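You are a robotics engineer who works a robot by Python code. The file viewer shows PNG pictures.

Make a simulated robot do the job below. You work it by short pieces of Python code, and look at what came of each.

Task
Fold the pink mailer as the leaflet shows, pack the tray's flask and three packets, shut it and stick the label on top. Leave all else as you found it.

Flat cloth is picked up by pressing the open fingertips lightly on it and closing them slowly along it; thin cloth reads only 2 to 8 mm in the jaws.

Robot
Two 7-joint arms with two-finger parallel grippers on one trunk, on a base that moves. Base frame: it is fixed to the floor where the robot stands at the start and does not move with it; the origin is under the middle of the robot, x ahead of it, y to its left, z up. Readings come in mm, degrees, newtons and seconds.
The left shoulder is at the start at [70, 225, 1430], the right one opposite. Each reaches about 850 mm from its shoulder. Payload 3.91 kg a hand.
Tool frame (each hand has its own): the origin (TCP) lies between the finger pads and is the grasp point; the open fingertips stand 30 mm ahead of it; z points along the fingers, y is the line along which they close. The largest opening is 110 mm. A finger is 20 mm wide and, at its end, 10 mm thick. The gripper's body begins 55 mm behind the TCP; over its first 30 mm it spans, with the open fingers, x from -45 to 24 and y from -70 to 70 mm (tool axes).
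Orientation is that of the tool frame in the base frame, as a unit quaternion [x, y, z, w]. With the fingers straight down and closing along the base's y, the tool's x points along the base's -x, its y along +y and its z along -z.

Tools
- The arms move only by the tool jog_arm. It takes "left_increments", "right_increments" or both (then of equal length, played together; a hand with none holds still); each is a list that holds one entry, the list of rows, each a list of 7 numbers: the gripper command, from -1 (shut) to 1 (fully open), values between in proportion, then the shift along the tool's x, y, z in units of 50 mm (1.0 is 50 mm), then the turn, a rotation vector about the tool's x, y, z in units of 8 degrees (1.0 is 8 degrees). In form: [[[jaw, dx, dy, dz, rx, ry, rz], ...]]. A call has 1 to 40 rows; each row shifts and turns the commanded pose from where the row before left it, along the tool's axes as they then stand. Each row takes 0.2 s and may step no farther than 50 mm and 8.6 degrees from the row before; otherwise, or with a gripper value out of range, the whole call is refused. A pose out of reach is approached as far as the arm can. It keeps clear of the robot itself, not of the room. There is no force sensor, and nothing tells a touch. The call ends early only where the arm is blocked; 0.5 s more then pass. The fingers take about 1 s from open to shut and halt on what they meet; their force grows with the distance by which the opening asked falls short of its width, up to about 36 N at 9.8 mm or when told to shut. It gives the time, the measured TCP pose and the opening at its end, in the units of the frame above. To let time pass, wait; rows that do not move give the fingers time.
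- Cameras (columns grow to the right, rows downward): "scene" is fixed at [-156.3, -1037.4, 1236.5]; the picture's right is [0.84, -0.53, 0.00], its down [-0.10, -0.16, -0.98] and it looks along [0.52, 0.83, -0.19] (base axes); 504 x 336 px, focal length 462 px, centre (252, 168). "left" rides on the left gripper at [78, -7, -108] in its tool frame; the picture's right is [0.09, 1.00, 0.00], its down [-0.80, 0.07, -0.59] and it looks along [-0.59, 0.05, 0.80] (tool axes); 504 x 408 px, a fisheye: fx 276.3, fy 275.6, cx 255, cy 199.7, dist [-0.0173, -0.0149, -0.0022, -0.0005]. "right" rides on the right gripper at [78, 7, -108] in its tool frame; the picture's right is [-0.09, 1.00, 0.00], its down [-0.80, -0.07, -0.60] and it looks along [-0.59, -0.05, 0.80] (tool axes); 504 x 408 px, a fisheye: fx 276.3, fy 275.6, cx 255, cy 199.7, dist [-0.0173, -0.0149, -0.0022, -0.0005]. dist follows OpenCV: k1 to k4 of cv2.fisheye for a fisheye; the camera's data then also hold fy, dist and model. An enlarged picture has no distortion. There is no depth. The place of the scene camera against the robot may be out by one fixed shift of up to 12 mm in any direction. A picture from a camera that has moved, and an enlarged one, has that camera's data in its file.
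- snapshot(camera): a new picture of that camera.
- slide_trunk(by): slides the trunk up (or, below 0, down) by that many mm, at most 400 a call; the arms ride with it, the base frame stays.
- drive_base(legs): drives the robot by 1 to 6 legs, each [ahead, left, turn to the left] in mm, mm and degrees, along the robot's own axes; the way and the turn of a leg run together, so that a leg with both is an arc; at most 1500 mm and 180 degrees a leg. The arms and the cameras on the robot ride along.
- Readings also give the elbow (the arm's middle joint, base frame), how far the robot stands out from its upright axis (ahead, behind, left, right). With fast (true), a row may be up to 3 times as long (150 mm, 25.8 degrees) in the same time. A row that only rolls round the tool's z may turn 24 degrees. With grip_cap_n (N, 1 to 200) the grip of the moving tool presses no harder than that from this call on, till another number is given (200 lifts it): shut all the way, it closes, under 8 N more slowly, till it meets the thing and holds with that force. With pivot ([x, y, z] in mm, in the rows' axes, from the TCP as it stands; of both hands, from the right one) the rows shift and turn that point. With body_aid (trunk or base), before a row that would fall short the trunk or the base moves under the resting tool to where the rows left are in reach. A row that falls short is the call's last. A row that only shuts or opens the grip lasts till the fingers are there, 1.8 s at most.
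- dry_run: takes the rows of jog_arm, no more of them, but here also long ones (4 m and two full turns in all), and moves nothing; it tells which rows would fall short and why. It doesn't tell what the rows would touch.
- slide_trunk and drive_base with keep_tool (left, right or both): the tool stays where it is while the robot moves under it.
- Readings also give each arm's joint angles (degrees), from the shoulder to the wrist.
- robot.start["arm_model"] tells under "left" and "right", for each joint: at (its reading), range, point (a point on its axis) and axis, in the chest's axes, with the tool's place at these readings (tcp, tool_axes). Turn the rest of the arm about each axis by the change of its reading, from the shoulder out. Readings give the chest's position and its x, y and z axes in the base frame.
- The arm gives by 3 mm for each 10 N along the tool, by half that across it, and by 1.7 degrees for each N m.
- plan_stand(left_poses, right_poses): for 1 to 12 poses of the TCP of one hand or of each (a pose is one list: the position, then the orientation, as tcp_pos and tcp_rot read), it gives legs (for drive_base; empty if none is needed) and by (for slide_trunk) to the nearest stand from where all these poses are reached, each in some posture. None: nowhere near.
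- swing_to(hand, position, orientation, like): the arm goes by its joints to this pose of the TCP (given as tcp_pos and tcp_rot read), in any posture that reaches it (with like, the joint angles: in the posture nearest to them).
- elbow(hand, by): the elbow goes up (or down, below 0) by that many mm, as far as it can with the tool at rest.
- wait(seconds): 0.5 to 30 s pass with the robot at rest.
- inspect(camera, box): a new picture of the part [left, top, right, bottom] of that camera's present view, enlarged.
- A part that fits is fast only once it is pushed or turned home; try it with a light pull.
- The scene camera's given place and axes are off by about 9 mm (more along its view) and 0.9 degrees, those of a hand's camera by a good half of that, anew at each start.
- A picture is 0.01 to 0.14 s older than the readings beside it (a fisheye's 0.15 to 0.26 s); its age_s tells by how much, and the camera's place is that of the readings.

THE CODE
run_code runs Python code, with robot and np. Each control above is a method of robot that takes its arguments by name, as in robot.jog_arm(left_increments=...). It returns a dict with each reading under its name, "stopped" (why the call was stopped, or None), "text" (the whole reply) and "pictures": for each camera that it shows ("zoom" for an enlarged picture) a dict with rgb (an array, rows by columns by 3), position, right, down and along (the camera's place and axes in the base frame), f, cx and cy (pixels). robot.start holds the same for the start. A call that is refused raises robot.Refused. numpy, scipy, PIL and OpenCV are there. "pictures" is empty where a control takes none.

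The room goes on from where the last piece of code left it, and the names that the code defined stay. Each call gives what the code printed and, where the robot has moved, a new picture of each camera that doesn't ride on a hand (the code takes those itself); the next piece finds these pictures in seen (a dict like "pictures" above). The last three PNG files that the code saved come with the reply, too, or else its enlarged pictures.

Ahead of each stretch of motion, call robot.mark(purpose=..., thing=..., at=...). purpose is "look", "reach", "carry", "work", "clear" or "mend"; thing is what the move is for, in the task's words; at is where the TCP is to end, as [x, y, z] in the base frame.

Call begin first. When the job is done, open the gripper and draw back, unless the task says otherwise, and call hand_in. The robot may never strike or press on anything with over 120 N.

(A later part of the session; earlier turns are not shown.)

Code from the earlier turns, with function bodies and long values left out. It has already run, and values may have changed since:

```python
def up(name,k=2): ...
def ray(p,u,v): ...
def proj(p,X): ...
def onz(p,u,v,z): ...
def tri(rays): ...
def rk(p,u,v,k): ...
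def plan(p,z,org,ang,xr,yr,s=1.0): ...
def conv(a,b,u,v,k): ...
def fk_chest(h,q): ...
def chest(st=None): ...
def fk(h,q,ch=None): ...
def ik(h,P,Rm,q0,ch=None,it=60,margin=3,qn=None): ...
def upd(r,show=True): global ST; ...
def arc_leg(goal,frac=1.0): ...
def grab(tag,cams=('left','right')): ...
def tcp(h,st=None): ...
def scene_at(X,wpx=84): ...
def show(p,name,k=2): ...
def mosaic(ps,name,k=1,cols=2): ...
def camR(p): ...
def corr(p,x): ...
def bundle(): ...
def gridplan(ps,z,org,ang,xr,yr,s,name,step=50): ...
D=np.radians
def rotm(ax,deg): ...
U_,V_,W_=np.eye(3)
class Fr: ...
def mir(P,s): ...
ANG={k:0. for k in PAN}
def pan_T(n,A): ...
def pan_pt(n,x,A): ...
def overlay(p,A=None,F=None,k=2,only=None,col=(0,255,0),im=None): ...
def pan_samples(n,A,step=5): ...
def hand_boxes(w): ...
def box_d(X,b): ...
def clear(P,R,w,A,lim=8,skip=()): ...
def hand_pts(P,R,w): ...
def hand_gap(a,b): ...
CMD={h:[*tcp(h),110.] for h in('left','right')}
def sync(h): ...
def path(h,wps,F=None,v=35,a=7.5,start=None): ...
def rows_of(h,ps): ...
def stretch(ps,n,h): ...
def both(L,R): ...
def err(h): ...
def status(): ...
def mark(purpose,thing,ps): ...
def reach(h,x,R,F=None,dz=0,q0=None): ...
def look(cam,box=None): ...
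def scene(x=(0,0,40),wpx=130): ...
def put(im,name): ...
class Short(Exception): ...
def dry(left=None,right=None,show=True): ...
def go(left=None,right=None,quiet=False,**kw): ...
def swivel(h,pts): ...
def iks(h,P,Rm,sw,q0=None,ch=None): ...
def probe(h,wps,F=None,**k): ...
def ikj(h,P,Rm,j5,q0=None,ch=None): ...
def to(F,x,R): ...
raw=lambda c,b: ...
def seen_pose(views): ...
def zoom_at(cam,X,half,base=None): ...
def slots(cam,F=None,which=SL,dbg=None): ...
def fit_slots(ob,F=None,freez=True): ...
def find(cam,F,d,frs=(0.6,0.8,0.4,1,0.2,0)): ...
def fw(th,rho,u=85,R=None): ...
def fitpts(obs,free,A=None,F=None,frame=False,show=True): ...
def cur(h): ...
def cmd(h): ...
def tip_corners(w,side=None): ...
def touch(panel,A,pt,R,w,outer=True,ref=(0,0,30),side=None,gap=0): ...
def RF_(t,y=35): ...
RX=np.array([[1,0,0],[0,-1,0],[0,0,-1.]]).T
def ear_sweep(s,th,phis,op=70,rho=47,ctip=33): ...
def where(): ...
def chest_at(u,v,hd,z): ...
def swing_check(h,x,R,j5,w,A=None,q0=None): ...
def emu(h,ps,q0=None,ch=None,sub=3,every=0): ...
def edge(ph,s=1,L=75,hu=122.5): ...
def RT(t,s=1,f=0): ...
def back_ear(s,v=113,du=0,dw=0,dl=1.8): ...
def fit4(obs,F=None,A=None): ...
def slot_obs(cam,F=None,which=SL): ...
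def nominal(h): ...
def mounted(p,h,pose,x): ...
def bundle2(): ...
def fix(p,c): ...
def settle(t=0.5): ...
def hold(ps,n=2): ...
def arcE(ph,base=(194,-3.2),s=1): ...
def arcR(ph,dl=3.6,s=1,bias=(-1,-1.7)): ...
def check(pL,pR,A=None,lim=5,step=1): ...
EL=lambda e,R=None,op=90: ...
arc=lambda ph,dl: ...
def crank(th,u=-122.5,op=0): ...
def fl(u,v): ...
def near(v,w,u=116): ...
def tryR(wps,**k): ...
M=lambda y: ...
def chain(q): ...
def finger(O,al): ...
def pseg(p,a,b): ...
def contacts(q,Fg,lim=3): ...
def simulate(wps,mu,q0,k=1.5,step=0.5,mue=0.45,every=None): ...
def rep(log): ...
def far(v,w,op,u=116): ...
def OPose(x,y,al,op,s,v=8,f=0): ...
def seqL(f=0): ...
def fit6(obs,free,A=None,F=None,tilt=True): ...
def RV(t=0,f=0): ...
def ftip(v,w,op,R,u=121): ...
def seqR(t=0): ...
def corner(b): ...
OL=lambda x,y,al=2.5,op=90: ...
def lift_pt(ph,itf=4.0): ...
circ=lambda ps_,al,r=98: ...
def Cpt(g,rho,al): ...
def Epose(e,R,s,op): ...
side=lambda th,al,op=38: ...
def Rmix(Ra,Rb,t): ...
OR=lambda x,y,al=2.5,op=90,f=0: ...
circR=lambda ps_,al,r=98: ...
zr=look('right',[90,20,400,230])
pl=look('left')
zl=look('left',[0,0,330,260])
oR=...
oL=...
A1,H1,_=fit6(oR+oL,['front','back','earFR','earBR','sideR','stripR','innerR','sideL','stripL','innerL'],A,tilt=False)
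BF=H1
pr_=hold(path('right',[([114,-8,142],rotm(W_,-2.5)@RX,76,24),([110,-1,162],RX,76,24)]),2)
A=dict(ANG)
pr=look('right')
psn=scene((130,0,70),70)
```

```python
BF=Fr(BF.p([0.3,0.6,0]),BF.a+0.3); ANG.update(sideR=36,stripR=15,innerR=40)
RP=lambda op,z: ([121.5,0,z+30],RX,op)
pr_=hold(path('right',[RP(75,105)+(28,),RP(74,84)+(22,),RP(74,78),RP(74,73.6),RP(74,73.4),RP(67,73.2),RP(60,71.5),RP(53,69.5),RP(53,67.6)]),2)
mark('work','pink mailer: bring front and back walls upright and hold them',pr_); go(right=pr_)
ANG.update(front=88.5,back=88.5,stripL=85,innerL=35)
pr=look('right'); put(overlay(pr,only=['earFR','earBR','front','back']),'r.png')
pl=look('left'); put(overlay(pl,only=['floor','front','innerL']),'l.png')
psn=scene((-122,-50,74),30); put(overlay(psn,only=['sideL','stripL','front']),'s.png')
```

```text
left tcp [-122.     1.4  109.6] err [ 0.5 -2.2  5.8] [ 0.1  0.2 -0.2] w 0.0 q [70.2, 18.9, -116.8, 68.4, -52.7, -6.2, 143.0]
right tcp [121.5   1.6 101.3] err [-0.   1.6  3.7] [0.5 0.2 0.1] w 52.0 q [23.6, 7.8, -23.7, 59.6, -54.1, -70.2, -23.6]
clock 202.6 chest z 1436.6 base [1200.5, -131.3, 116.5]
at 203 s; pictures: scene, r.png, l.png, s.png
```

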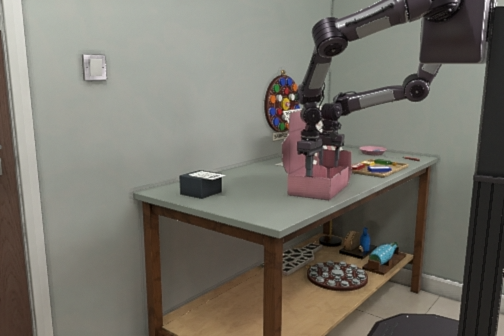

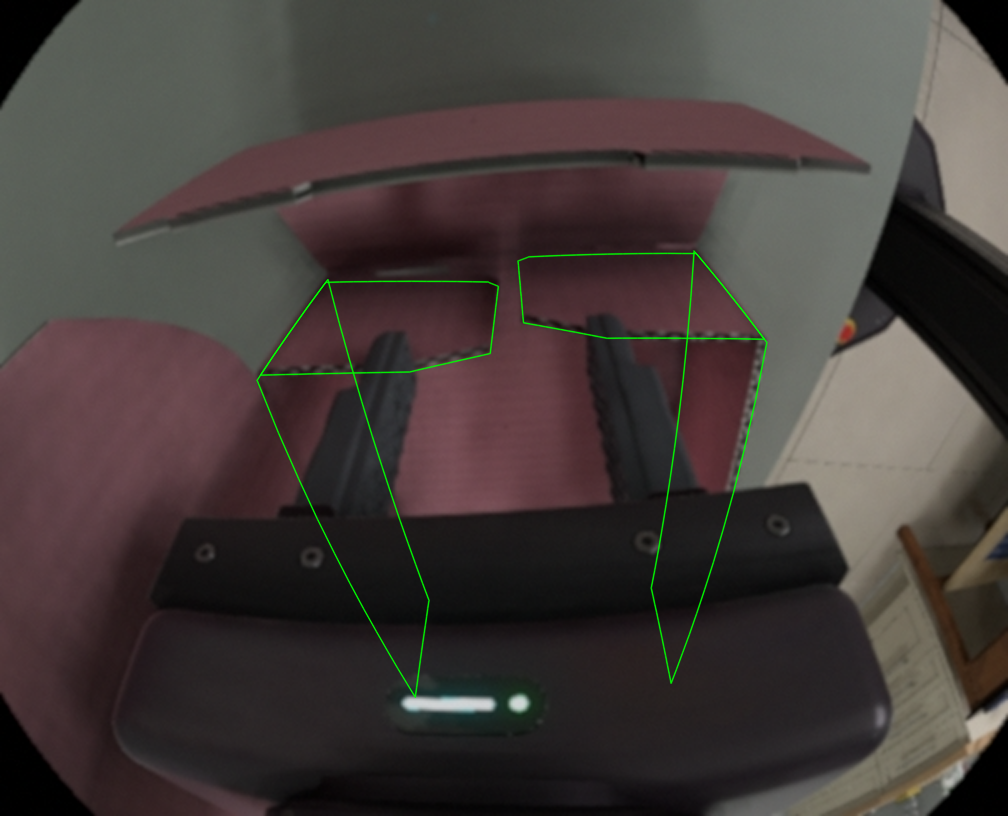

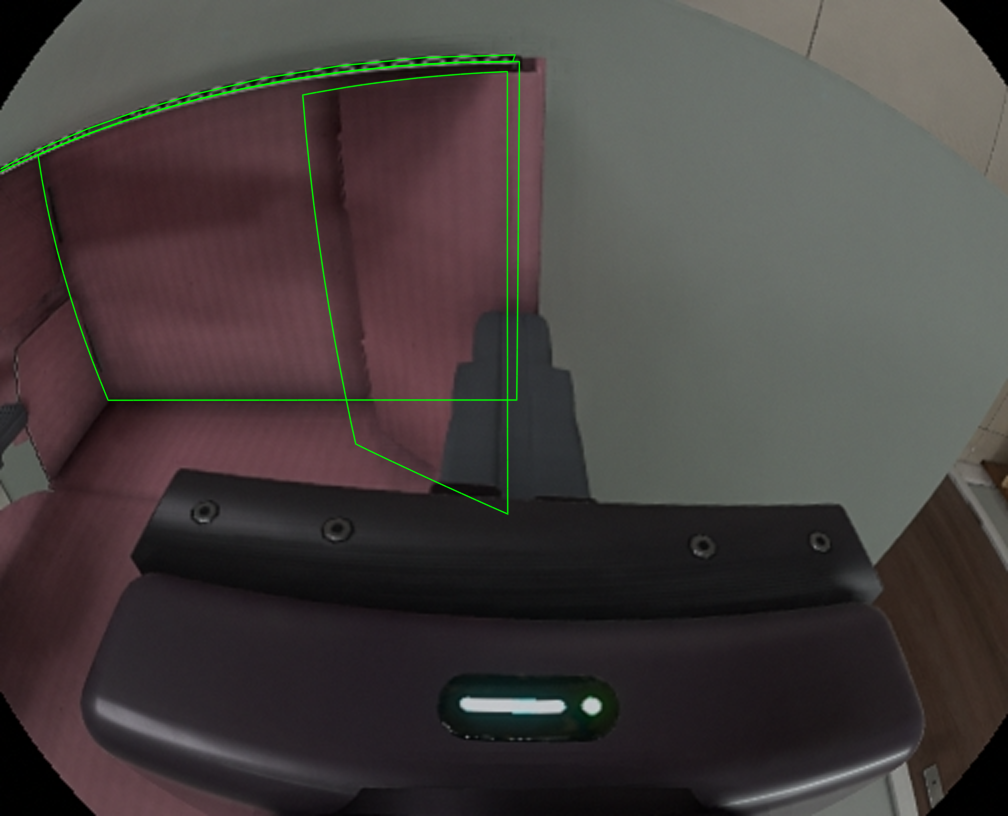

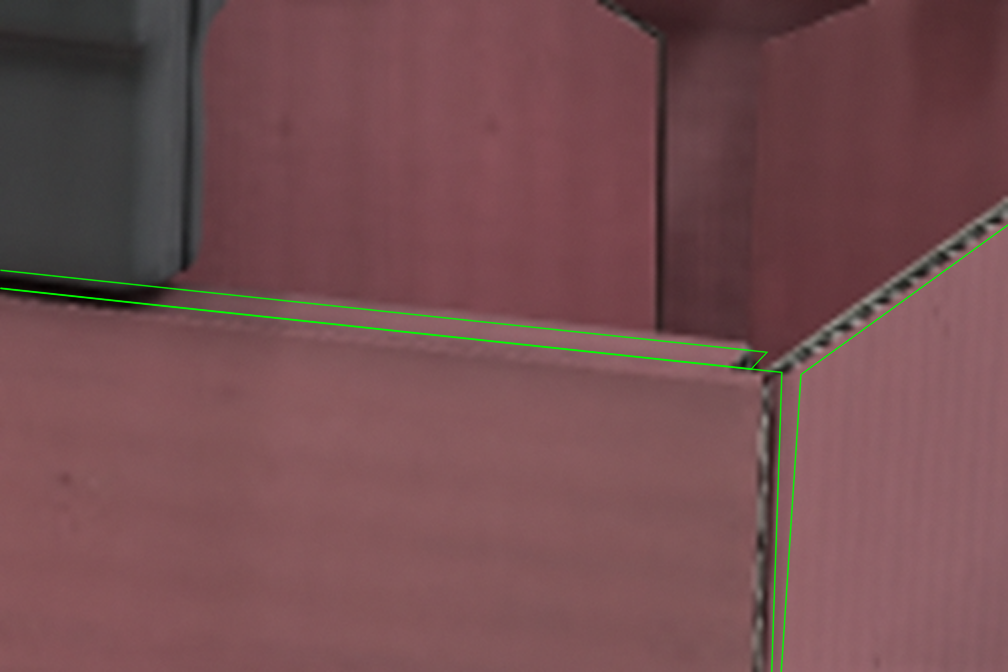

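```python
OL=lambda x,y,al=2.5,op=90: OPose(x,y,al,op,-1,v=0)
PL,RL=cmd('left')
pl_=hold(path('left',[(PL+[-0.5,0,0.3],RL,12),(PL+[0.5,-1,0.3],Rmix(RL,RT(0,-1),0.3),20)]),3)
mark('mend','pink mailer: fold the left inner wall in again',pl_); go(left=pl_)
pl=look('left'); put(overlay(pl,only=['floor','front','innerL']),'l.png')
psn=scene((-122,-20,74),36); put(overlay(psn,only=['sideL','stripL','front']),'s.png')
```

```text
left tcp [-119.6    1.4  109.2] err [ 2.4 -1.2  5.1] [ 0.2  0.4 -0.3] w 20.0 q [70.0, 19.0, -116.4, 68.6, -53.0, -6.9, 144.2]
right tcp [121.6   1.7 101.3] err [0.1 1.7 3.7] [0.6 0.2 0.1] w 52.0 q [23.6, 7.8, -23.7, 59.6, -54.1, -70.2, -23.6]
clock 204.2 chest z 1436.5 base [1200.5, -131.3, 116.5]
at 204 s; pictures: scene, l.png, s.png
```

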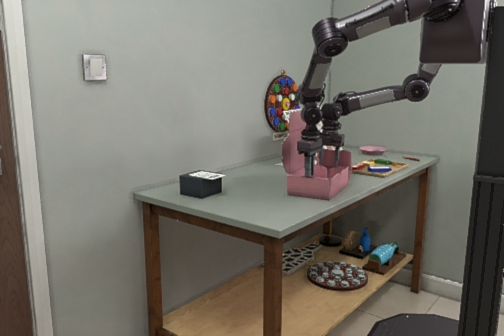

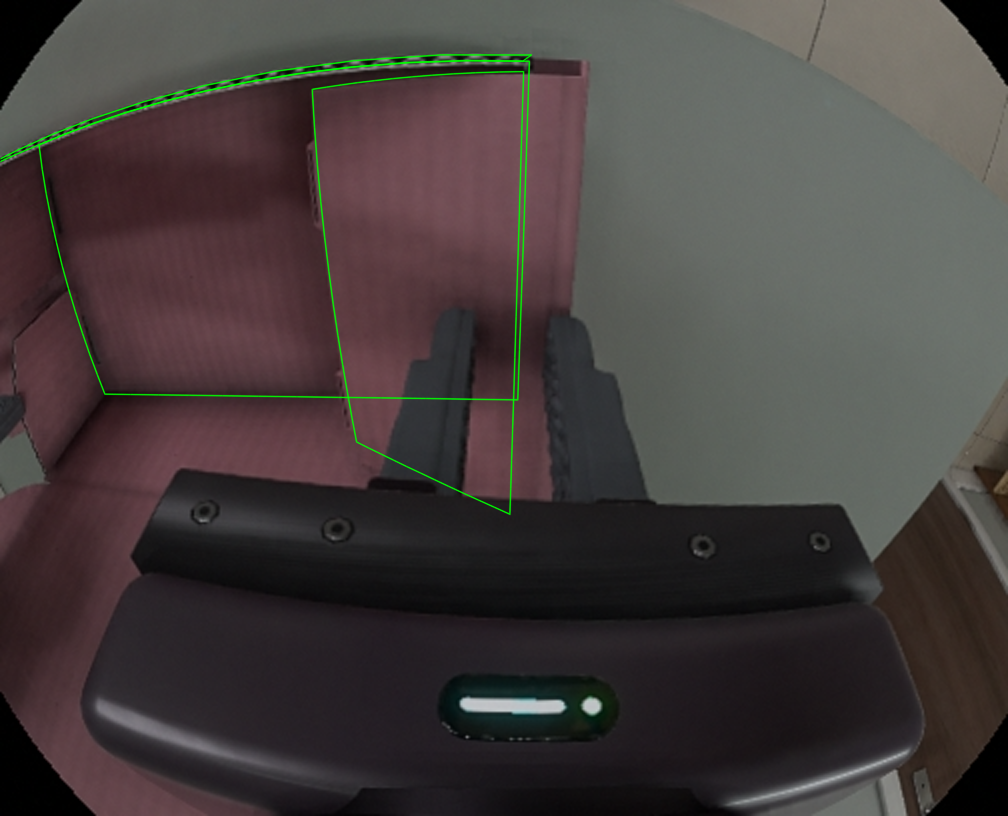

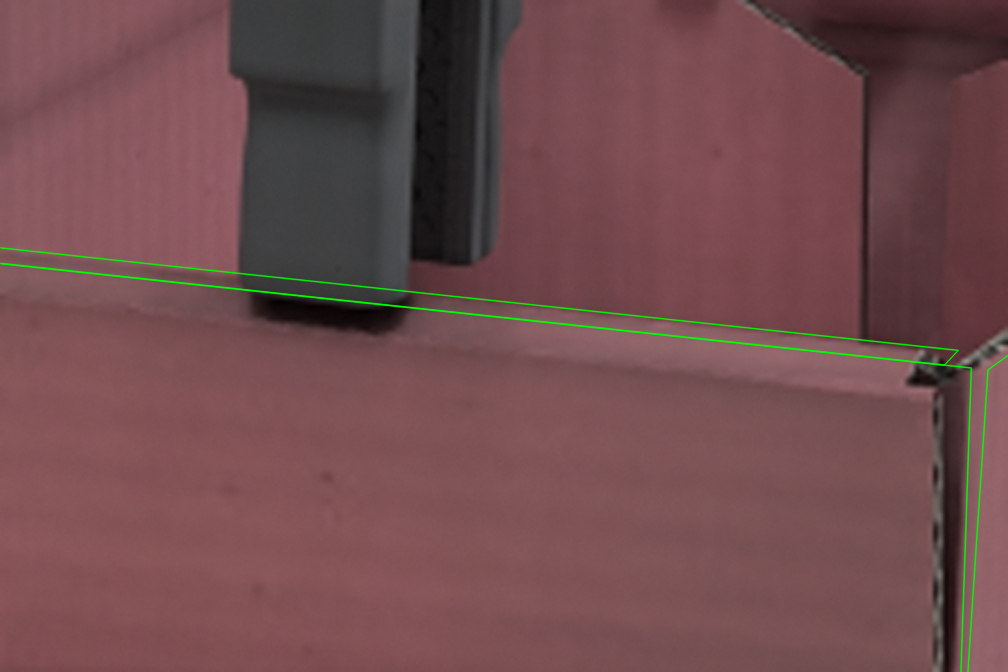

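```python
w=[OL(6,76.5,-6,26),OL(8.5,80.5,-13,32),OL(12.5,83,-18,38),OL(17,80,-13,41),OL(18,73,-5,41),OL(13,65,2,40),OL(6,59,4,37),OL(3.2,52,3,35)]
pl_=hold(path('left',w,a=8.5),2); print(len(pl_))
mark('mend','pink mailer: fold the left inner wall in again',pl_); go(left=pl_)
ANG.update(sideL=89,stripL=70,innerL=62)
pl=look('left'); put(overlay(pl,only=['floor','front','innerL','sideL']),'l.png')
psn=scene((-122,-20,74),36); put(overlay(psn,only=['sideL','stripL','front']),'s.png')
```

```text
10
STOPPED: stopped in row 9 (left hand): the arm was blocked; the commanded pose is now the measured one
clock: 206.4
left_tcp_pos: [878.1, 243.3, 890.3]
left_tcp_rot: [0.875, -0.485, 0.002, -0.001]
left_grip_width: 35.7
left_joint angles: [68.1, 20.1, -112.6, 67.8, -54.5, -8.3, 144.8]
left_elbow: [775.3, 29.7, 1321.9]
right_tcp_pos: [1083.5, 373.7, 884.6]
right_tcp_rot: [0.961, 0.275, -0.004, -0.009]
right_grip_width: 52.3
right_joint angles: [23.7, 7.9, -23.9, 60.1, -53.8, -70.2, -23.5]
right_elbow: [1342.5, 167.3, 1171.0]
left joints allow a turn about the tool's z of: [340.0, -180.0]
trunk travel left (down, up): [-933.0, 7.0]
robot x, y, heading: [1200.4, -131.2, 116.5]
stands out: [561.0, 265.0, 390.0, 328.0]
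chest position: [1201.4, -125.8, 1436.0]
chest axes: [[-0.4461, 0.895, -0.0035], [-0.895, -0.4461, 0.0002], [-0.0014, 0.0032, 1.0]]
stopped in row 9 (left hand): the arm was blocked; the commanded pose is now the measured one
left tcp [-120.8    6.3  108.3] err [-8.5  6.3 25.4] [-0.1  2.8  0.1] w 35.7 q [68.1, 20.1, -112.6, 67.8, -54.5, -8.3, 144.8]
right tcp [122.5   8.3 102.6] err [1.  8.3 5. ] [ 1.1  0.2 -0. ] w 52.3 q [23.7, 7.9, -23.9, 60.1, -53.8, -70.2, -23.5]
clock 206.4 chest z 1436.0 base [1200.4, -131.2, 116.5]
Traceback (most recent call last):
  File "code142", line 3, in <module>
    mark('mend','pink mailer: fold the left inner wall in again',pl_); go(left=pl_)
                                                                       ~~^^^^^^^^^^
  File "code19", line 20, in go
    print(r['text']); status(); raise Short('stopped')
                                ^^^^^^^^^^^^^^^^^^^^^^
Short: stopped
at 206 s; pictures: scene
```

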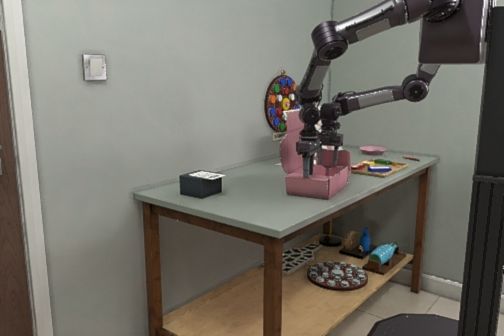

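```python
sync('left'); sync('right')
pl=look('left'); put(overlay(pl,only=['floor','front','innerL','sideL']),'l.png')
pr=look('right'); put(overlay(pr,only=['earFR','earBR','front','back']),'r.png')
psn=scene((-60,0,60),100); put(overlay(psn,only=['sideL','stripL','front']),'s.png')
```

```text
at 206 s; pictures: l.png, r.png, s.png
```

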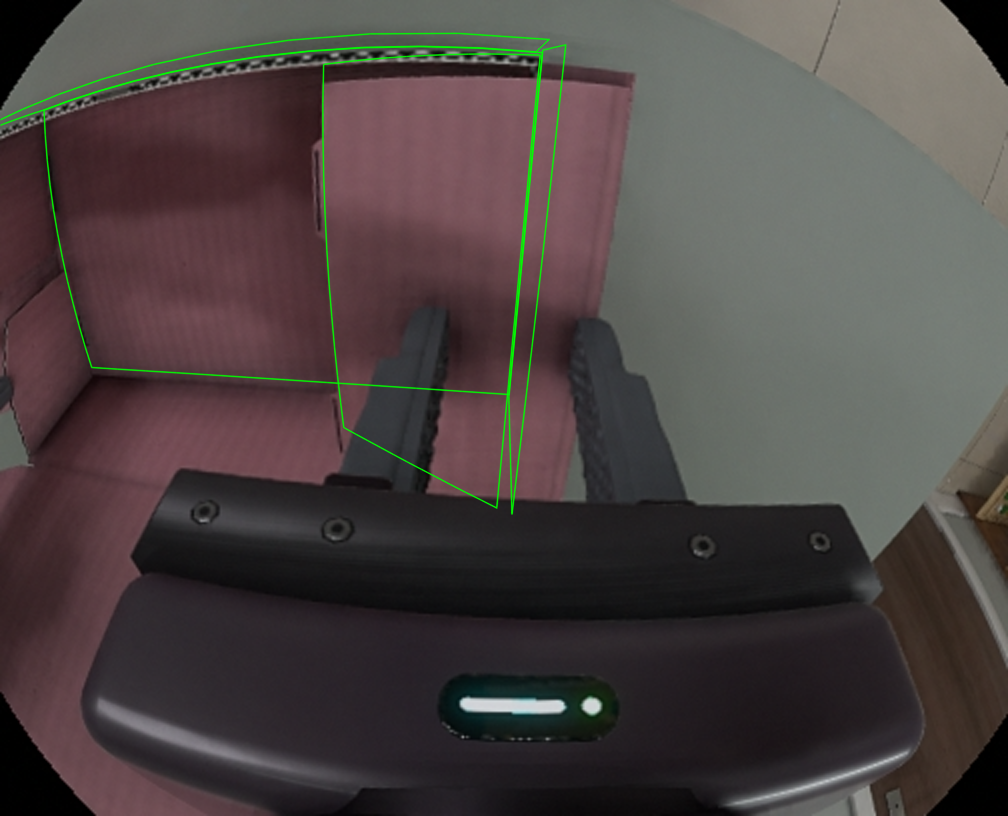

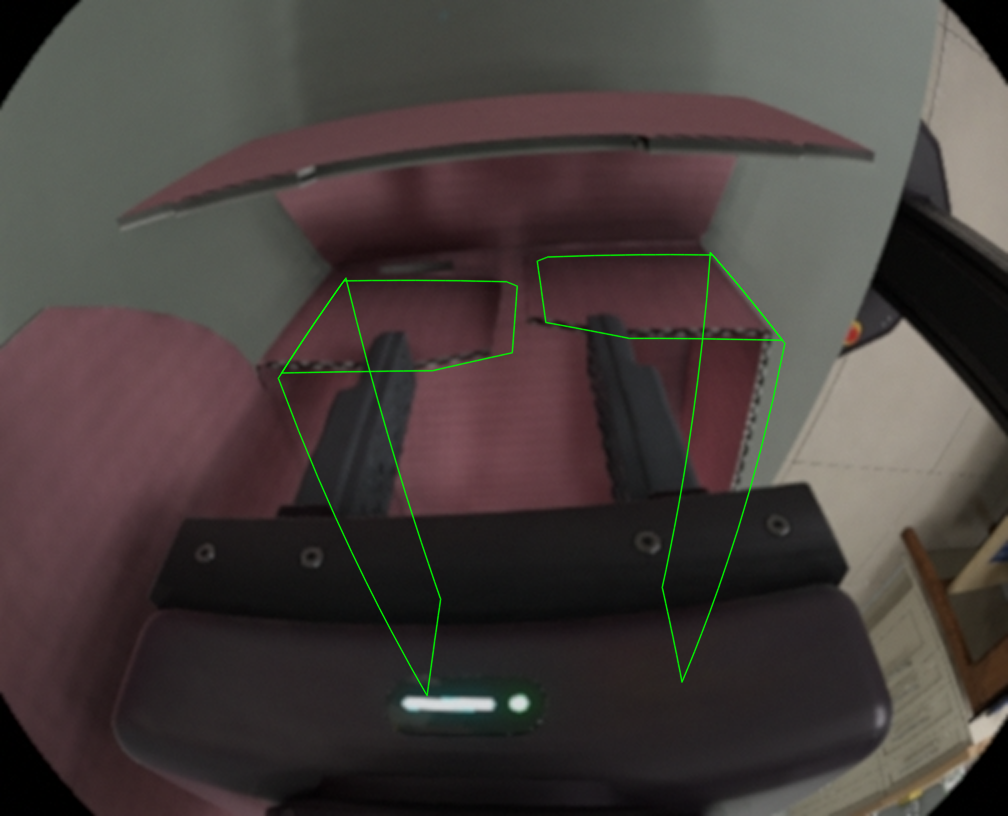

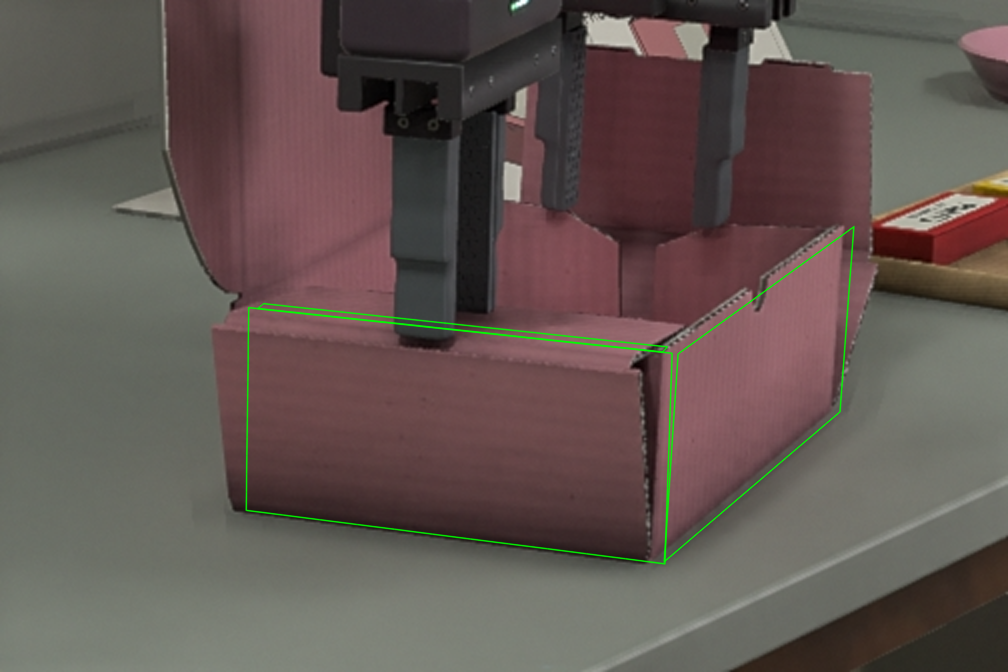

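```python
obs=[(pl,2,'front',(-122.5,-155.5),(535,61)),(pl,2,'sideL',(-202.5,-80),(633,73)),(pl,2,'innerL',(-284.5,-73),(323,92)),(pl,2,'back',(122.5,79),(97,378)),(pr,2,'front',(122.5,-155.5),(768,335)),(pr,2,'back',(122.5,156.5),(256,368)),(pr,2,'earFR',(197.5,-138),(528,320)),(pr,2,'earBR',(197.5,138),(487,352)),(psn,2,'sideL',(-125,-80),(650,560)),(psn,2,'sideL',(-125,80),(233,510)),(psn,2,'sideL',(-202.5,80),(213,327)),(psn,2,'sideL',(-202.5,-80),(638,372)),(psn,2,'front',(122.5,-155.5),(843,227))]
A=dict(ANG); A.update(sideL=77,stripL=60,innerL=50)
A1,H1,_=fit6(obs,['front','back','earFR','earBR','sideL','stripL','innerL'],A,tilt=False)
print(chain(np.radians([A1['sideL'],A1['stripL'],A1['innerL']])).round(1))
for h in('left','right'): print(h,H1.i(tcp(h)[0]).round(1))
```

```text
{'front': 87.7, 'back': 88.0, 'earFR': 88.6, 'earBR': 97.0, 'sideL': 72.5, 'stripL': 5.6, 'innerL': 89.1} [2.6 6.6 0.2 0. ] res [1.3 1.1 0.1 1.8 0.5 1.8 0.8 0.3 0.3 1.4 0.5 0.3 1.6]
[[  0.    0. ]
 [ 23.3  73.9]
 [ 24.6  79.8]
 [-49.5  96.7]]
left [-1.234e+02  1.000e-01  1.083e+02]
right [119.9   1.3 102.6]
at 206 s; pictures: none, as the robot has not moved
```

```python
BF=H1; ANG.update(front=88,back=88,earFR=88.6,earBR=97)
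side=lambda th,al,op=60: OL(66*np.cos(D(th-1.3)),66*np.sin(D(th-1.3)),al,op)
w=[OL(17,80,0,36),OL(24,87,5,46),OL(46,86,13,56),OL(66,76,21,60),OL(76,60,28,60),OL(68,47,34,60),side(44,35),side(55,35),side(66,32),side(76,28),side(84,23),side(88.5,17,56),OL(2.2,63,11,48),OL(2.2,59,6,42)]
pl_=hold(path('left',w,a=8.5),2)
PR,RR=cmd('right'); pr_=path('right',[(PR+[0,0,-2.5],RR,52),(PR+[0,0,-4.5],RR,52)]); pr_+=[pr_[-1]]*(len(pl_)-len(pr_))
mark('mend','pink mailer: stand the left side wall up again',pl_); go(left=pl_,right=pr_)
ANG.update(sideL=89,stripL=60,innerL=62)
pl=look('left'); put(overlay(pl,only=['floor','front','innerL','sideL']),'l.png')
psn=scene((-60,0,60),100); put(overlay(psn,only=['sideL','stripL','front']),'s.png')
```

```text
left tcp [-109.9   -3.    88.4] err [-0.5 -3.  -2.7] [ 0.1 -0.9 -0. ] w 41.6 q [64.8, 20.6, -112.2, 65.4, -46.9, -5.4, 141.1]
right tcp [117.6   0.3 101.8] err [-2.2 -0.9  3.7] [ 0.2 -0.1  0.2] w 51.6 q [23.8, 8.3, -24.7, 59.8, -52.9, -69.3, -23.9]
clock 210.4 chest z 1438.5 base [1200.2, -131.4, 116.6]
at 210 s; pictures: scene, l.png, s.png
```

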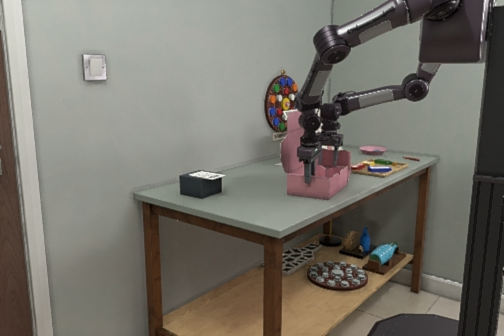

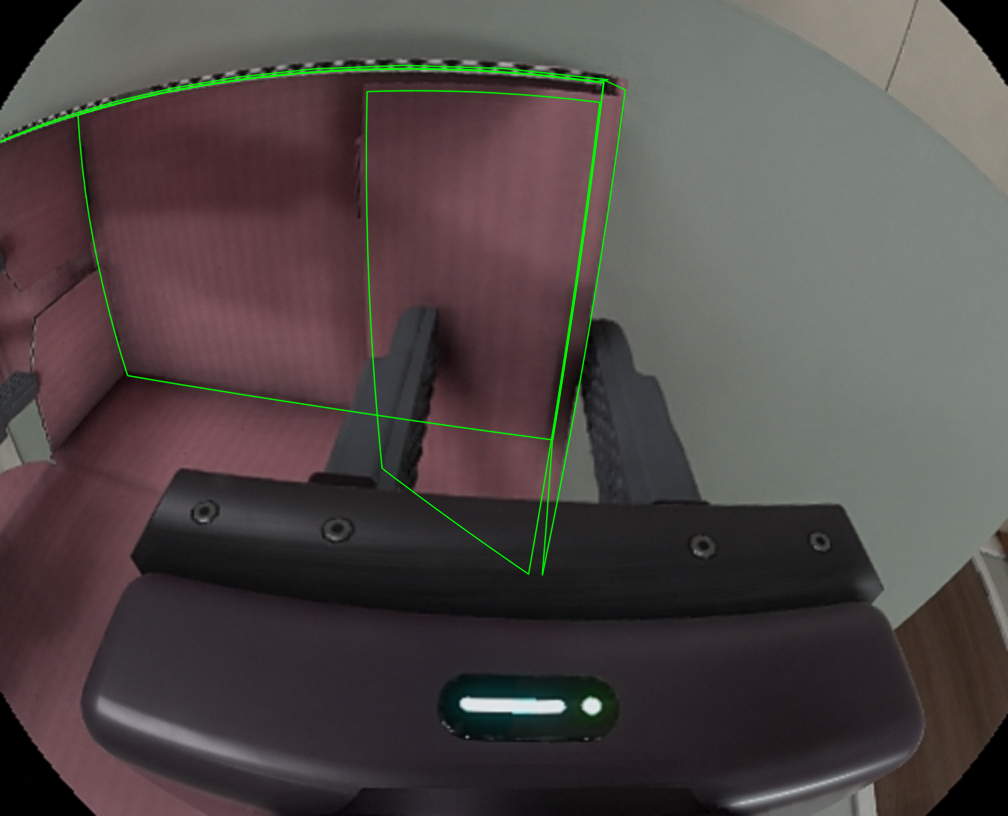

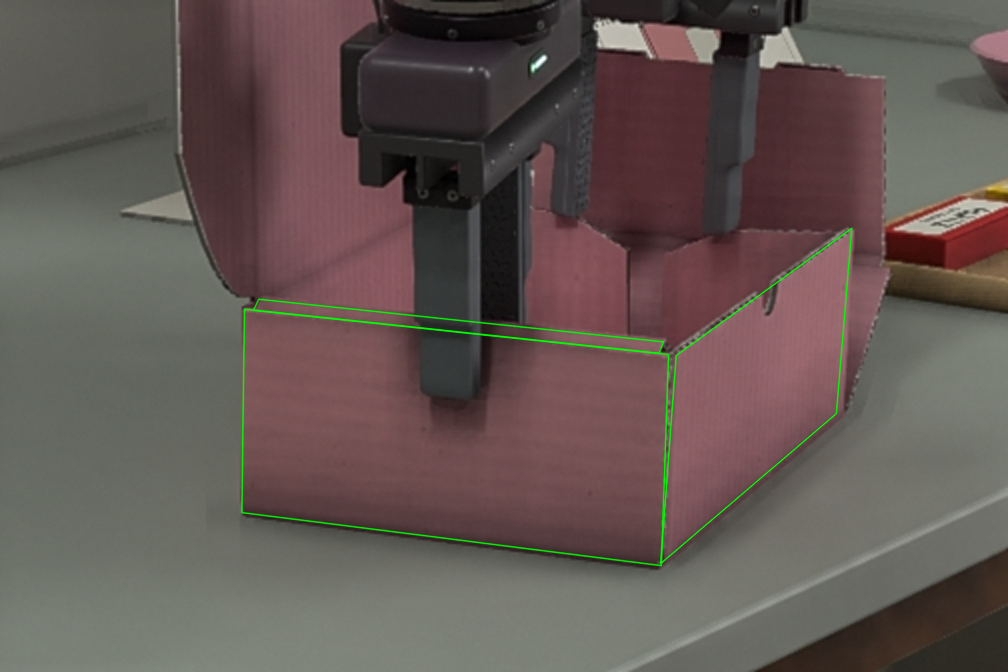

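```python
sync('left')
w=[OL(2.4,49,3,38),OL(2.6,38,0,32),OL(2.8,29,-1,24),OL(2.8,24,-1.5,16),OL(2.2,23,-2,10),OL(-0.2,23,-2,3.5),OL(-0.2,23,-2,3.5),OL(-0.2,23,-2,3.5),OL(-0.2,20.5,-2,3.5),OL(-0.2,18,-2,3.5)]
pl_=hold(path('left',w),2); mark('work','pink mailer: press the left inner wall home',pl_); r=go(left=pl_)
ANG.update(sideL=90,stripL=90,innerL=90)
zl=look('left',[205,10,315,130]); put(overlay(zl,only=['innerL','sideL']),'l2.png')
psn=scene((-122,-70,74),16); put(overlay(psn,only=['sideL','stripL']),'s.png')
```

```text
left tcp [-117.1    1.6   57.1] err [4.9 1.6 9.1] [ 0.2 -1.1 -0.1] w 9.5 q [61.5, 11.5, -114.3, 51.4, -50.4, -5.7, 139.8]
right tcp [118.5  -0.4 101.6] err [-1.4 -1.7  3.5] [ 0.4  0.  -0. ] w 51.6 q [24.1, 8.2, -25.0, 59.0, -52.4, -68.9, -24.2]
clock 213.1 chest z 1437.5 base [1200.2, -131.5, 116.6]
at 213 s; pictures: scene, l2.png, s.png
```

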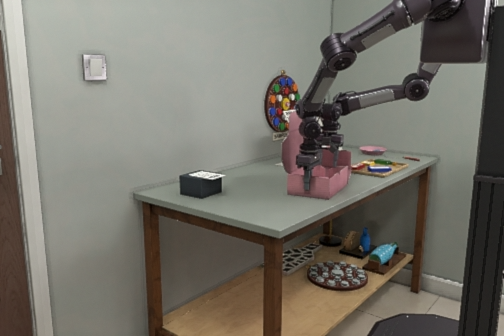

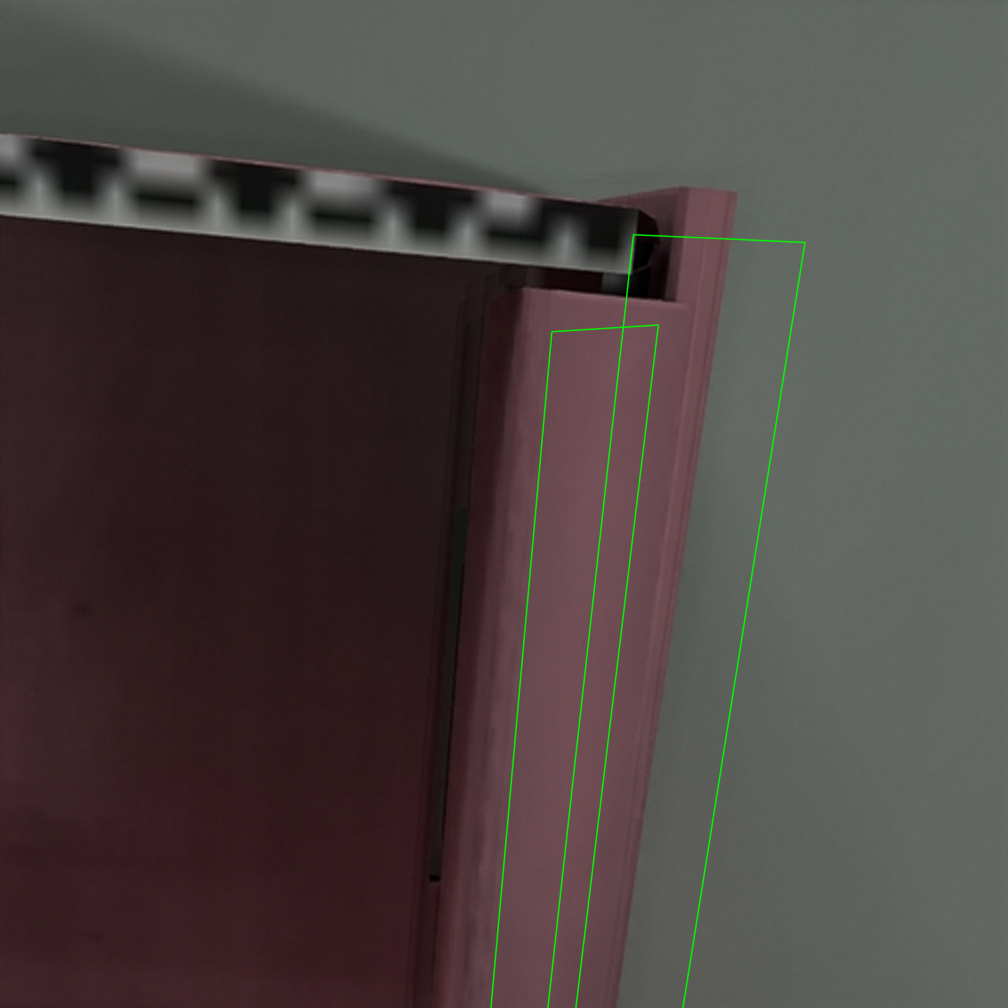

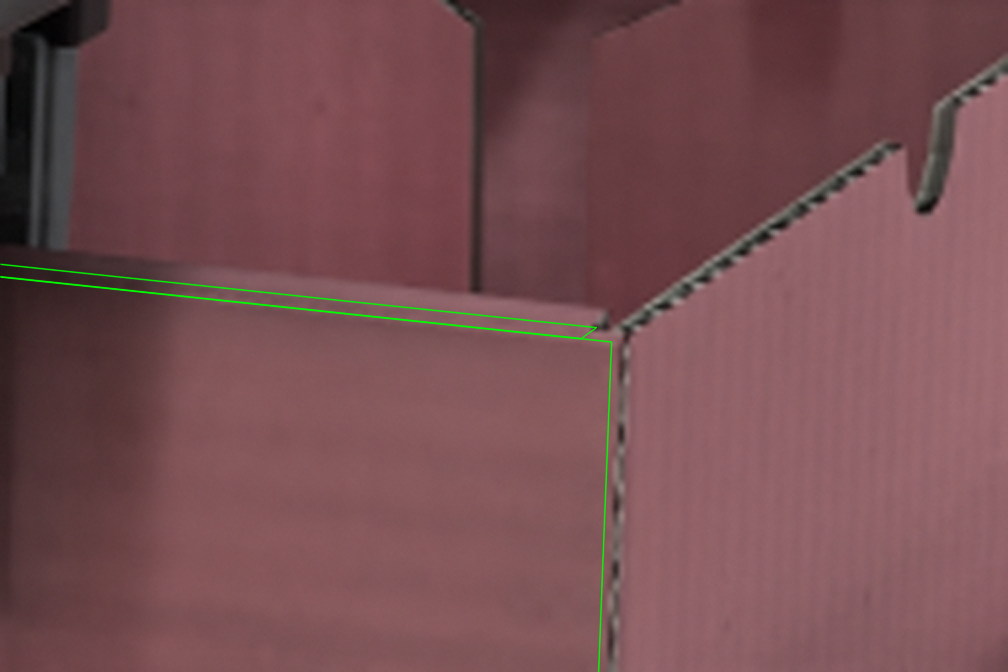

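```python
BF=Fr(BF.p([3.2,-1.2,0]),BF.a)
w=[OL(-0.5,22.5,-1.5,3.5),OL(3.5,23,-1,12),OL(8,25,0,22),OL(8,28,0,22),OL(8,58,0,22),OL(8,86,0,22)]
pl_=hold(path('left',w),2); mark('work','pink mailer: press the left wall top down',pl_); r=go(left=pl_)
zl=look('left',[180,10,330,200]); put(overlay(zl,only=['innerL','sideL']),'l2.png')
psn=scene((-122,-70,74),16); put(overlay(psn,only=['sideL','stripL']),'s.png')
```

```text
left tcp [-121.3   -0.2  117.7] err [ 0.7 -0.2  1.7] [-0.2  0.   0.1] w 22.2 q [68.7, 20.0, -111.7, 68.9, -56.1, -8.7, 145.9]
right tcp [115.    0.8 101.6] err [-1.7 -1.6  3.5] [ 0.3 -0.1  0.1] w 52.1 q [23.7, 8.3, -24.6, 60.0, -53.1, -69.5, -23.7]
clock 214.8 chest z 1438.1 base [1200.2, -131.4, 116.6]
at 215 s; pictures: scene, l2.png, s.png
```

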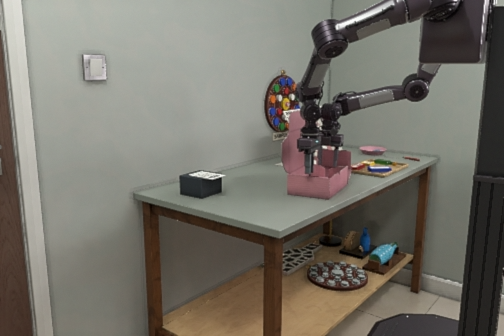

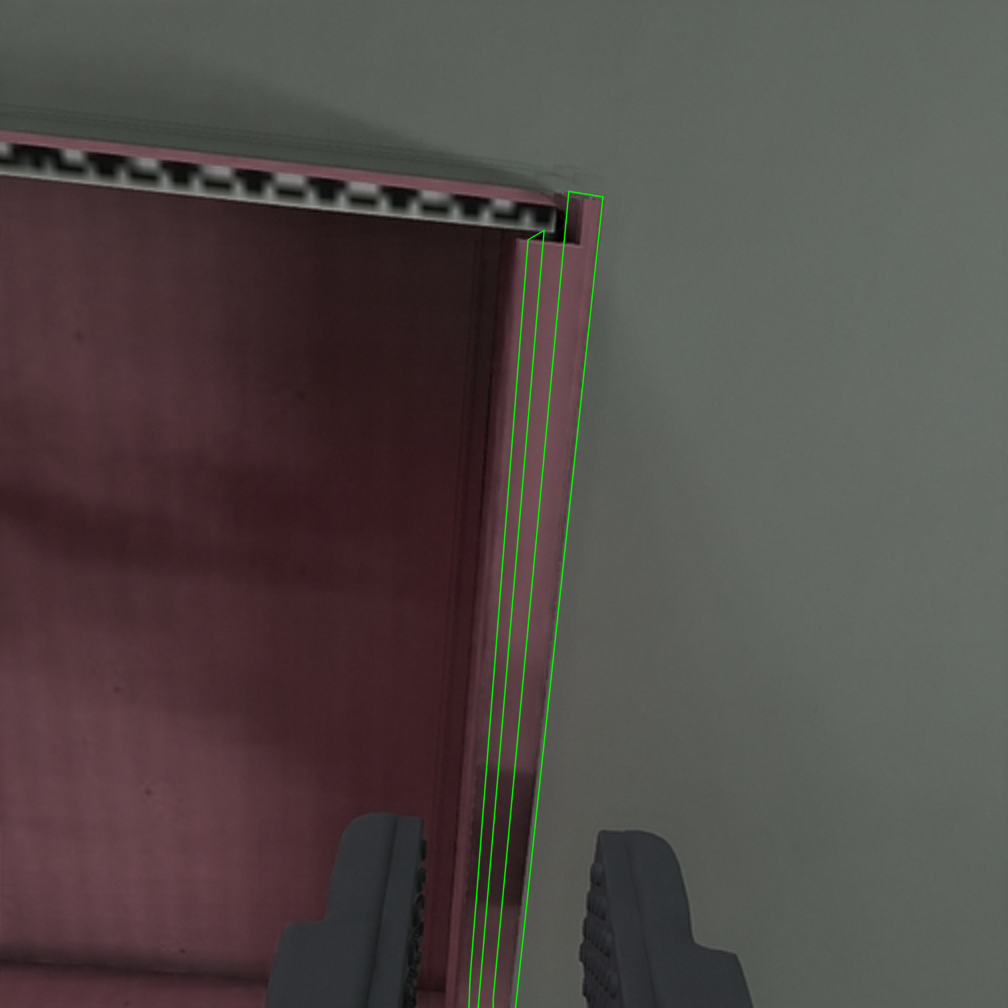

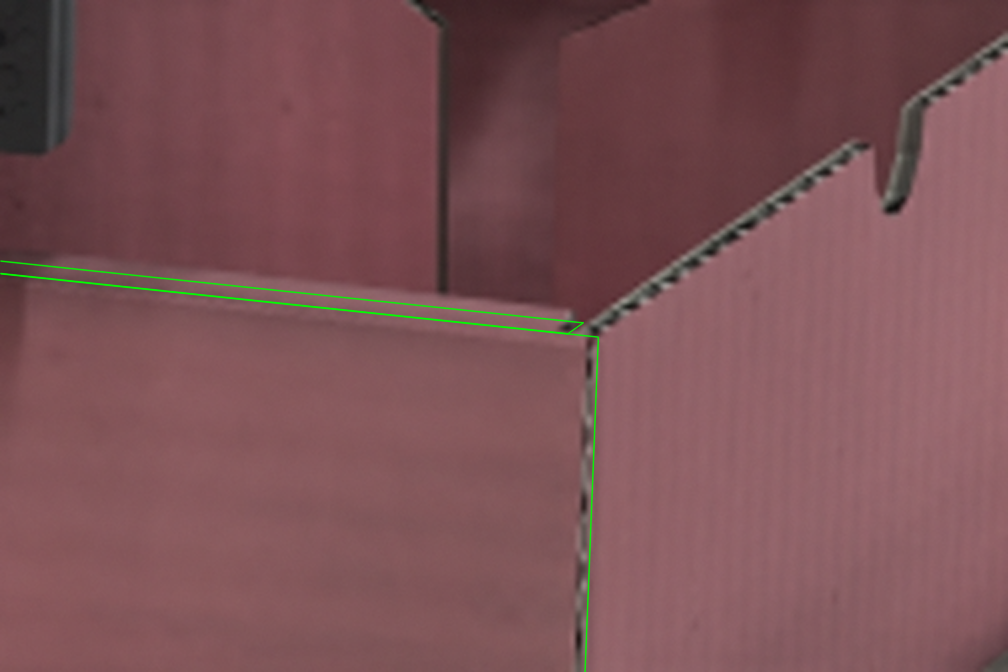

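```python
w=[OL(3,85,0,11),OL(-2.3,84,0,0),OL(-2.3,82,0,0),OL(-2.3,79,0,0),OL(-2.3,75.5,0,0),OL(-2.3,72,0,0)]
pl_=hold(path('left',w),2); mark('work','pink mailer: press the left wall top down',pl_); r=go(left=pl_)
zl=look('left',[180,10,330,200]); put(overlay(zl,only=['innerL','sideL']),'l2.png')
psn=scene((-122,-70,74),16); put(overlay(psn,only=['sideL','stripL']),'s.png')
pr=look('right'); put(overlay(pr,only=['earFR','earBR','front','back','sideR','innerR']),'r.png')
```

```text
left tcp [-122.4   -1.3  108.6] err [ 0.3 -1.3  6.6] [-0.3 -0.2  0.1] w 0.2 q [67.4, 18.6, -111.8, 65.8, -55.2, -8.1, 144.6]
right tcp [114.9   0.7 101.6] err [-1.8 -1.7  3.5] [ 0.4 -0.1  0.1] w 52.1 q [23.9, 8.2, -24.8, 59.5, -52.7, -69.2, -24.0]
clock 216.5 chest z 1437.2 base [1200.2, -131.5, 116.6]
at 217 s; pictures: scene, l2.png, s.png, r.png
```

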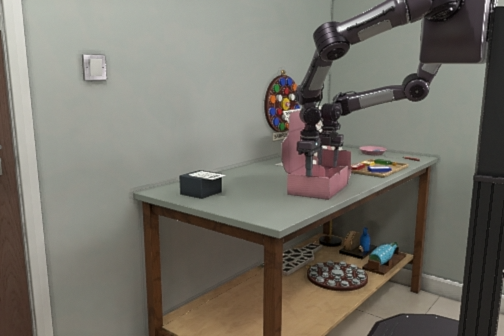

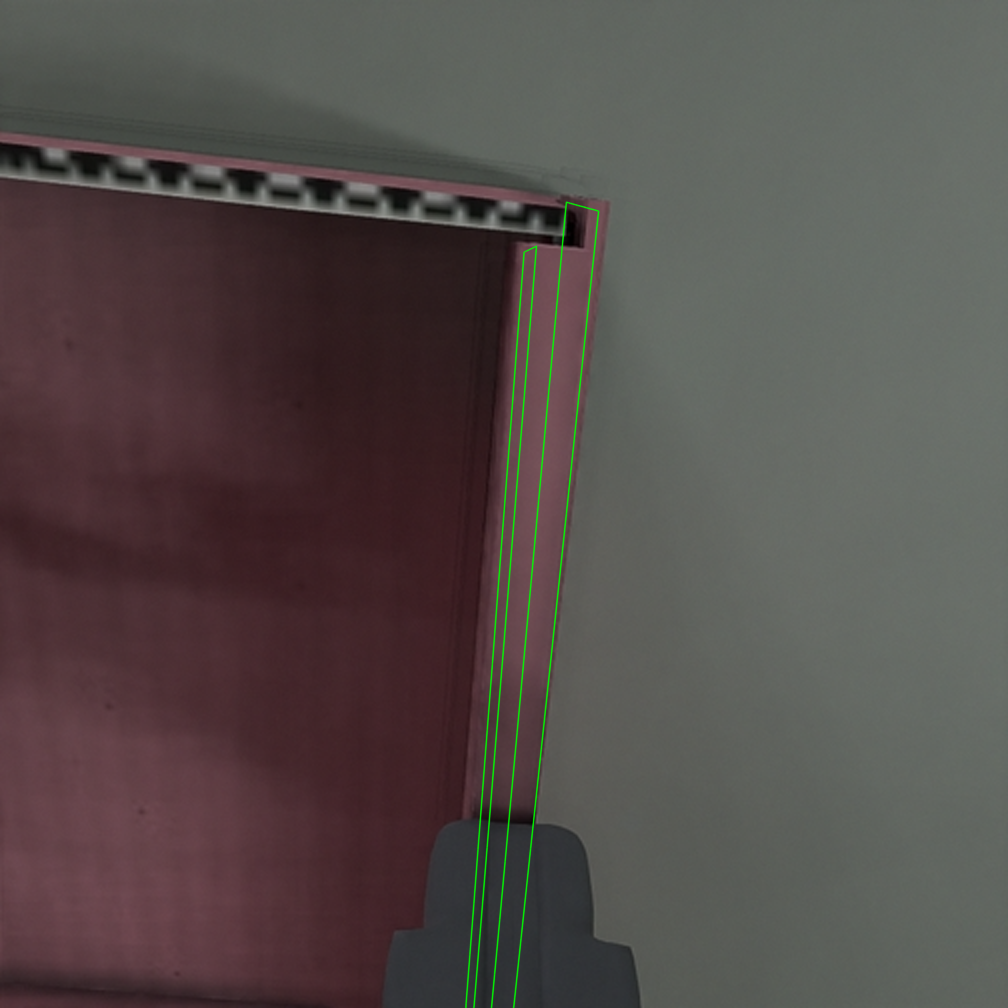

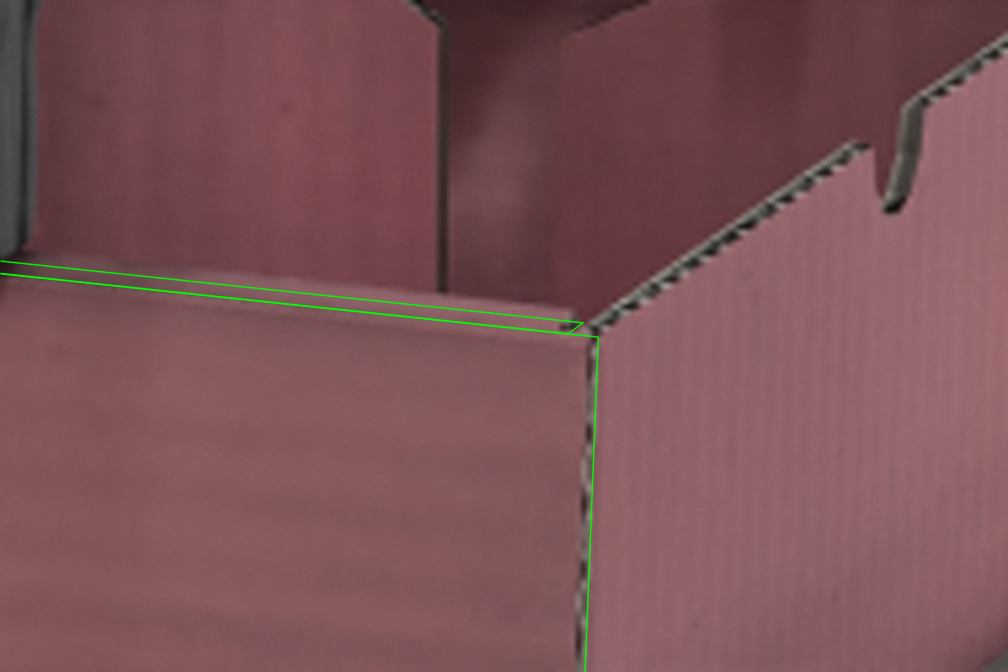

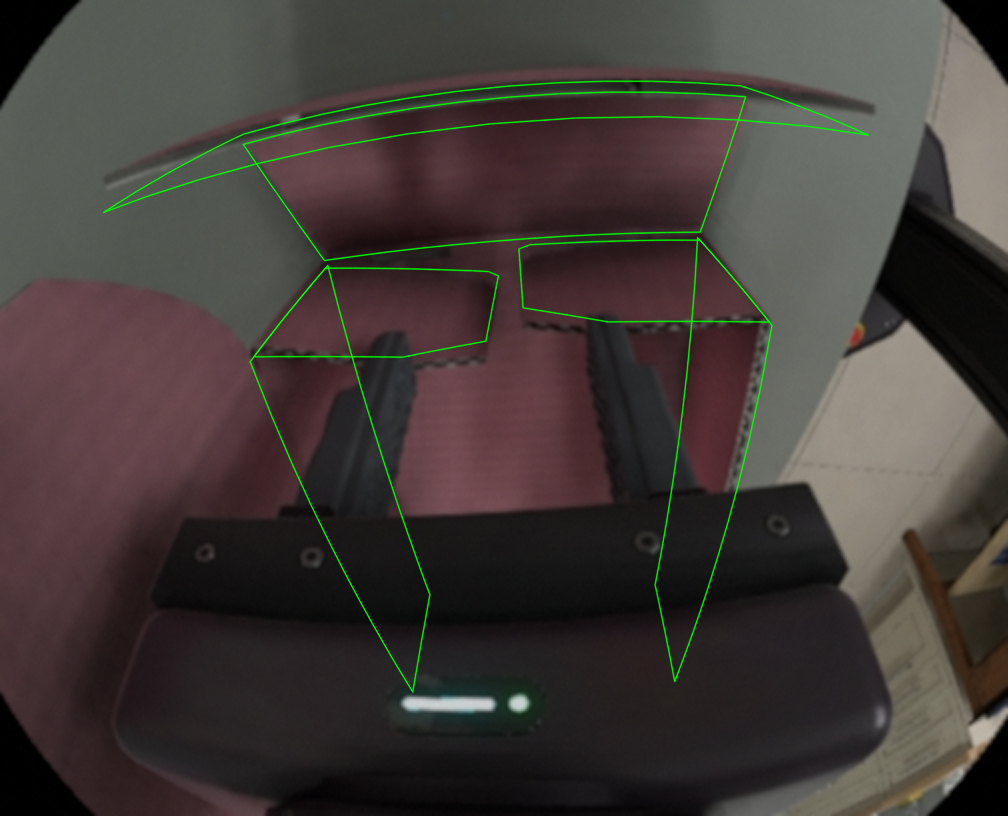

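```python
OR=lambda x,y,al=2.5,op=90,f=0: OPose(x,y,al,op,1,v=0,f=f)
sideR_=lambda th,al,op=44: OR(66*np.cos(D(th-1.3)),66*np.sin(D(th-1.3)),al,op)
PR,RR=cmd('right'); R1=RT(12,1)
w1=[(PR+[0,0,18],RR,52),([118,0,150],Rmix(RR,R1,0.35),48),([135,0,178],Rmix(RR,R1,0.7),46),OR(58,148,12,44),OR(100,140,24,44),OR(122,108,35,44),OR(122,76,42,44),OR(104,54,42,44)+(20,),OR(80,44,42,44)+(14,)]
w2=[sideR_(39,42),sideR_(48,41),sideR_(58,38),sideR_(68,34),sideR_(78,29),sideR_(85,24,43),OR(2.8,65,18,42),OR(2.4,62,12,40),OR(2.2,58,6,39)]
pr_=hold(path('right',w1+w2,a=8.4),2); print(len(pr_))
A=dict(ANG); A.update(front=85,back=85); check(None,path('right',w1,a=8.4),A,lim=8)
mark('work','pink mailer: stand the right side wall up',pr_); go(right=pr_)
ANG.update(front=85,back=85,sideR=89,stripR=55,innerR=62,earFR=92,earBR=95)
pr=look('right'); put(overlay(pr,only=['floor','front','innerR','sideR']),'r.png')
pl=look('left'); put(overlay(pl,only=['floor','front','innerL','sideL']),'l.png')
psn=scene((20,0,60),100); put(overlay(psn,only=['sideL','sideR','front']),'s.png')
```

```text
33
0 r [117.   2. 116.] 52 low 85 {} gap 133
1 r [117.   2. 125.] 51 low 94 {} gap 131
2 r [117.   1. 133.] 50 low 102 {} gap 129
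3 r [118.   1. 142.] 49 low 110 {} gap 129
4 r [118.   0. 150.] 48 low 118 {} gap 130
5 r [122.  -0. 157.] 48 low 124 {} gap 131
6 r [126.   0. 164.] 47 low 130 {} gap 134
7 r [131.   0. 171.] 46 low 137 {} gap 138
8 r [135.   0. 178.] 46 low 143 {} gap 145
9 r [143.   0. 179.] 46 low 144 {} gap 154
10 r [151.   0. 180.] 45 low 144 {} gap 164
11 r [160.   0. 181.] 44 low 145 {} gap 175
12 r [168.   0. 182.] 44 low 146 {} gap 187
13 r [192.   0. 179.] 44 low 141 {} gap 214
14 r [217.  -0. 176.] 44 low 136 {} gap 237
15 r [232.   0. 161.] 44 low 119 {} gap 251
16 r [246.   0. 145.] 44 low 102 {} gap 265
17 r [251.  -0. 113.] 44 low 69 {} gap 272
18 r [242.   0. 102.] 44 low 58 {'innerR/tip+1': 6.1} gap 266
19 r [233.   0.  91.] 44 low 47 {'innerR/tip+1': -2.6} gap 259
20 r [221.  -0.  86.] 44 low 42 {'innerR/tip+1': -4.8, 'innerR/fin+1': 1.6} gap 249
21 r [209.   0.  81.] 44 low 37 {'innerR/tip+1': -2.2, 'innerR/fin+1': -7.0} gap 239
right hand would fall short: row 26, 31 (row 26: the arm would meet the robot's body; short by 15.0 mm and 4.0 degrees; another posture of the arm reaches the last pose; with body_aid the robot looks for a place from which the rows are in reach)
Traceback (most recent call last):
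  File "code149", line 8, in <module>
    mark('work','pink mailer: stand the right side wall up',pr_); go(right=pr_)
                                                                  ~~^^^^^^^^^^^
  File "code19", line 13, in go
    if not dry(left,right,False): raise Short('dry run')
                                  ^^^^^^^^^^^^^^^^^^^^^^
Short: dry run
at 217 s; pictures: scene
```

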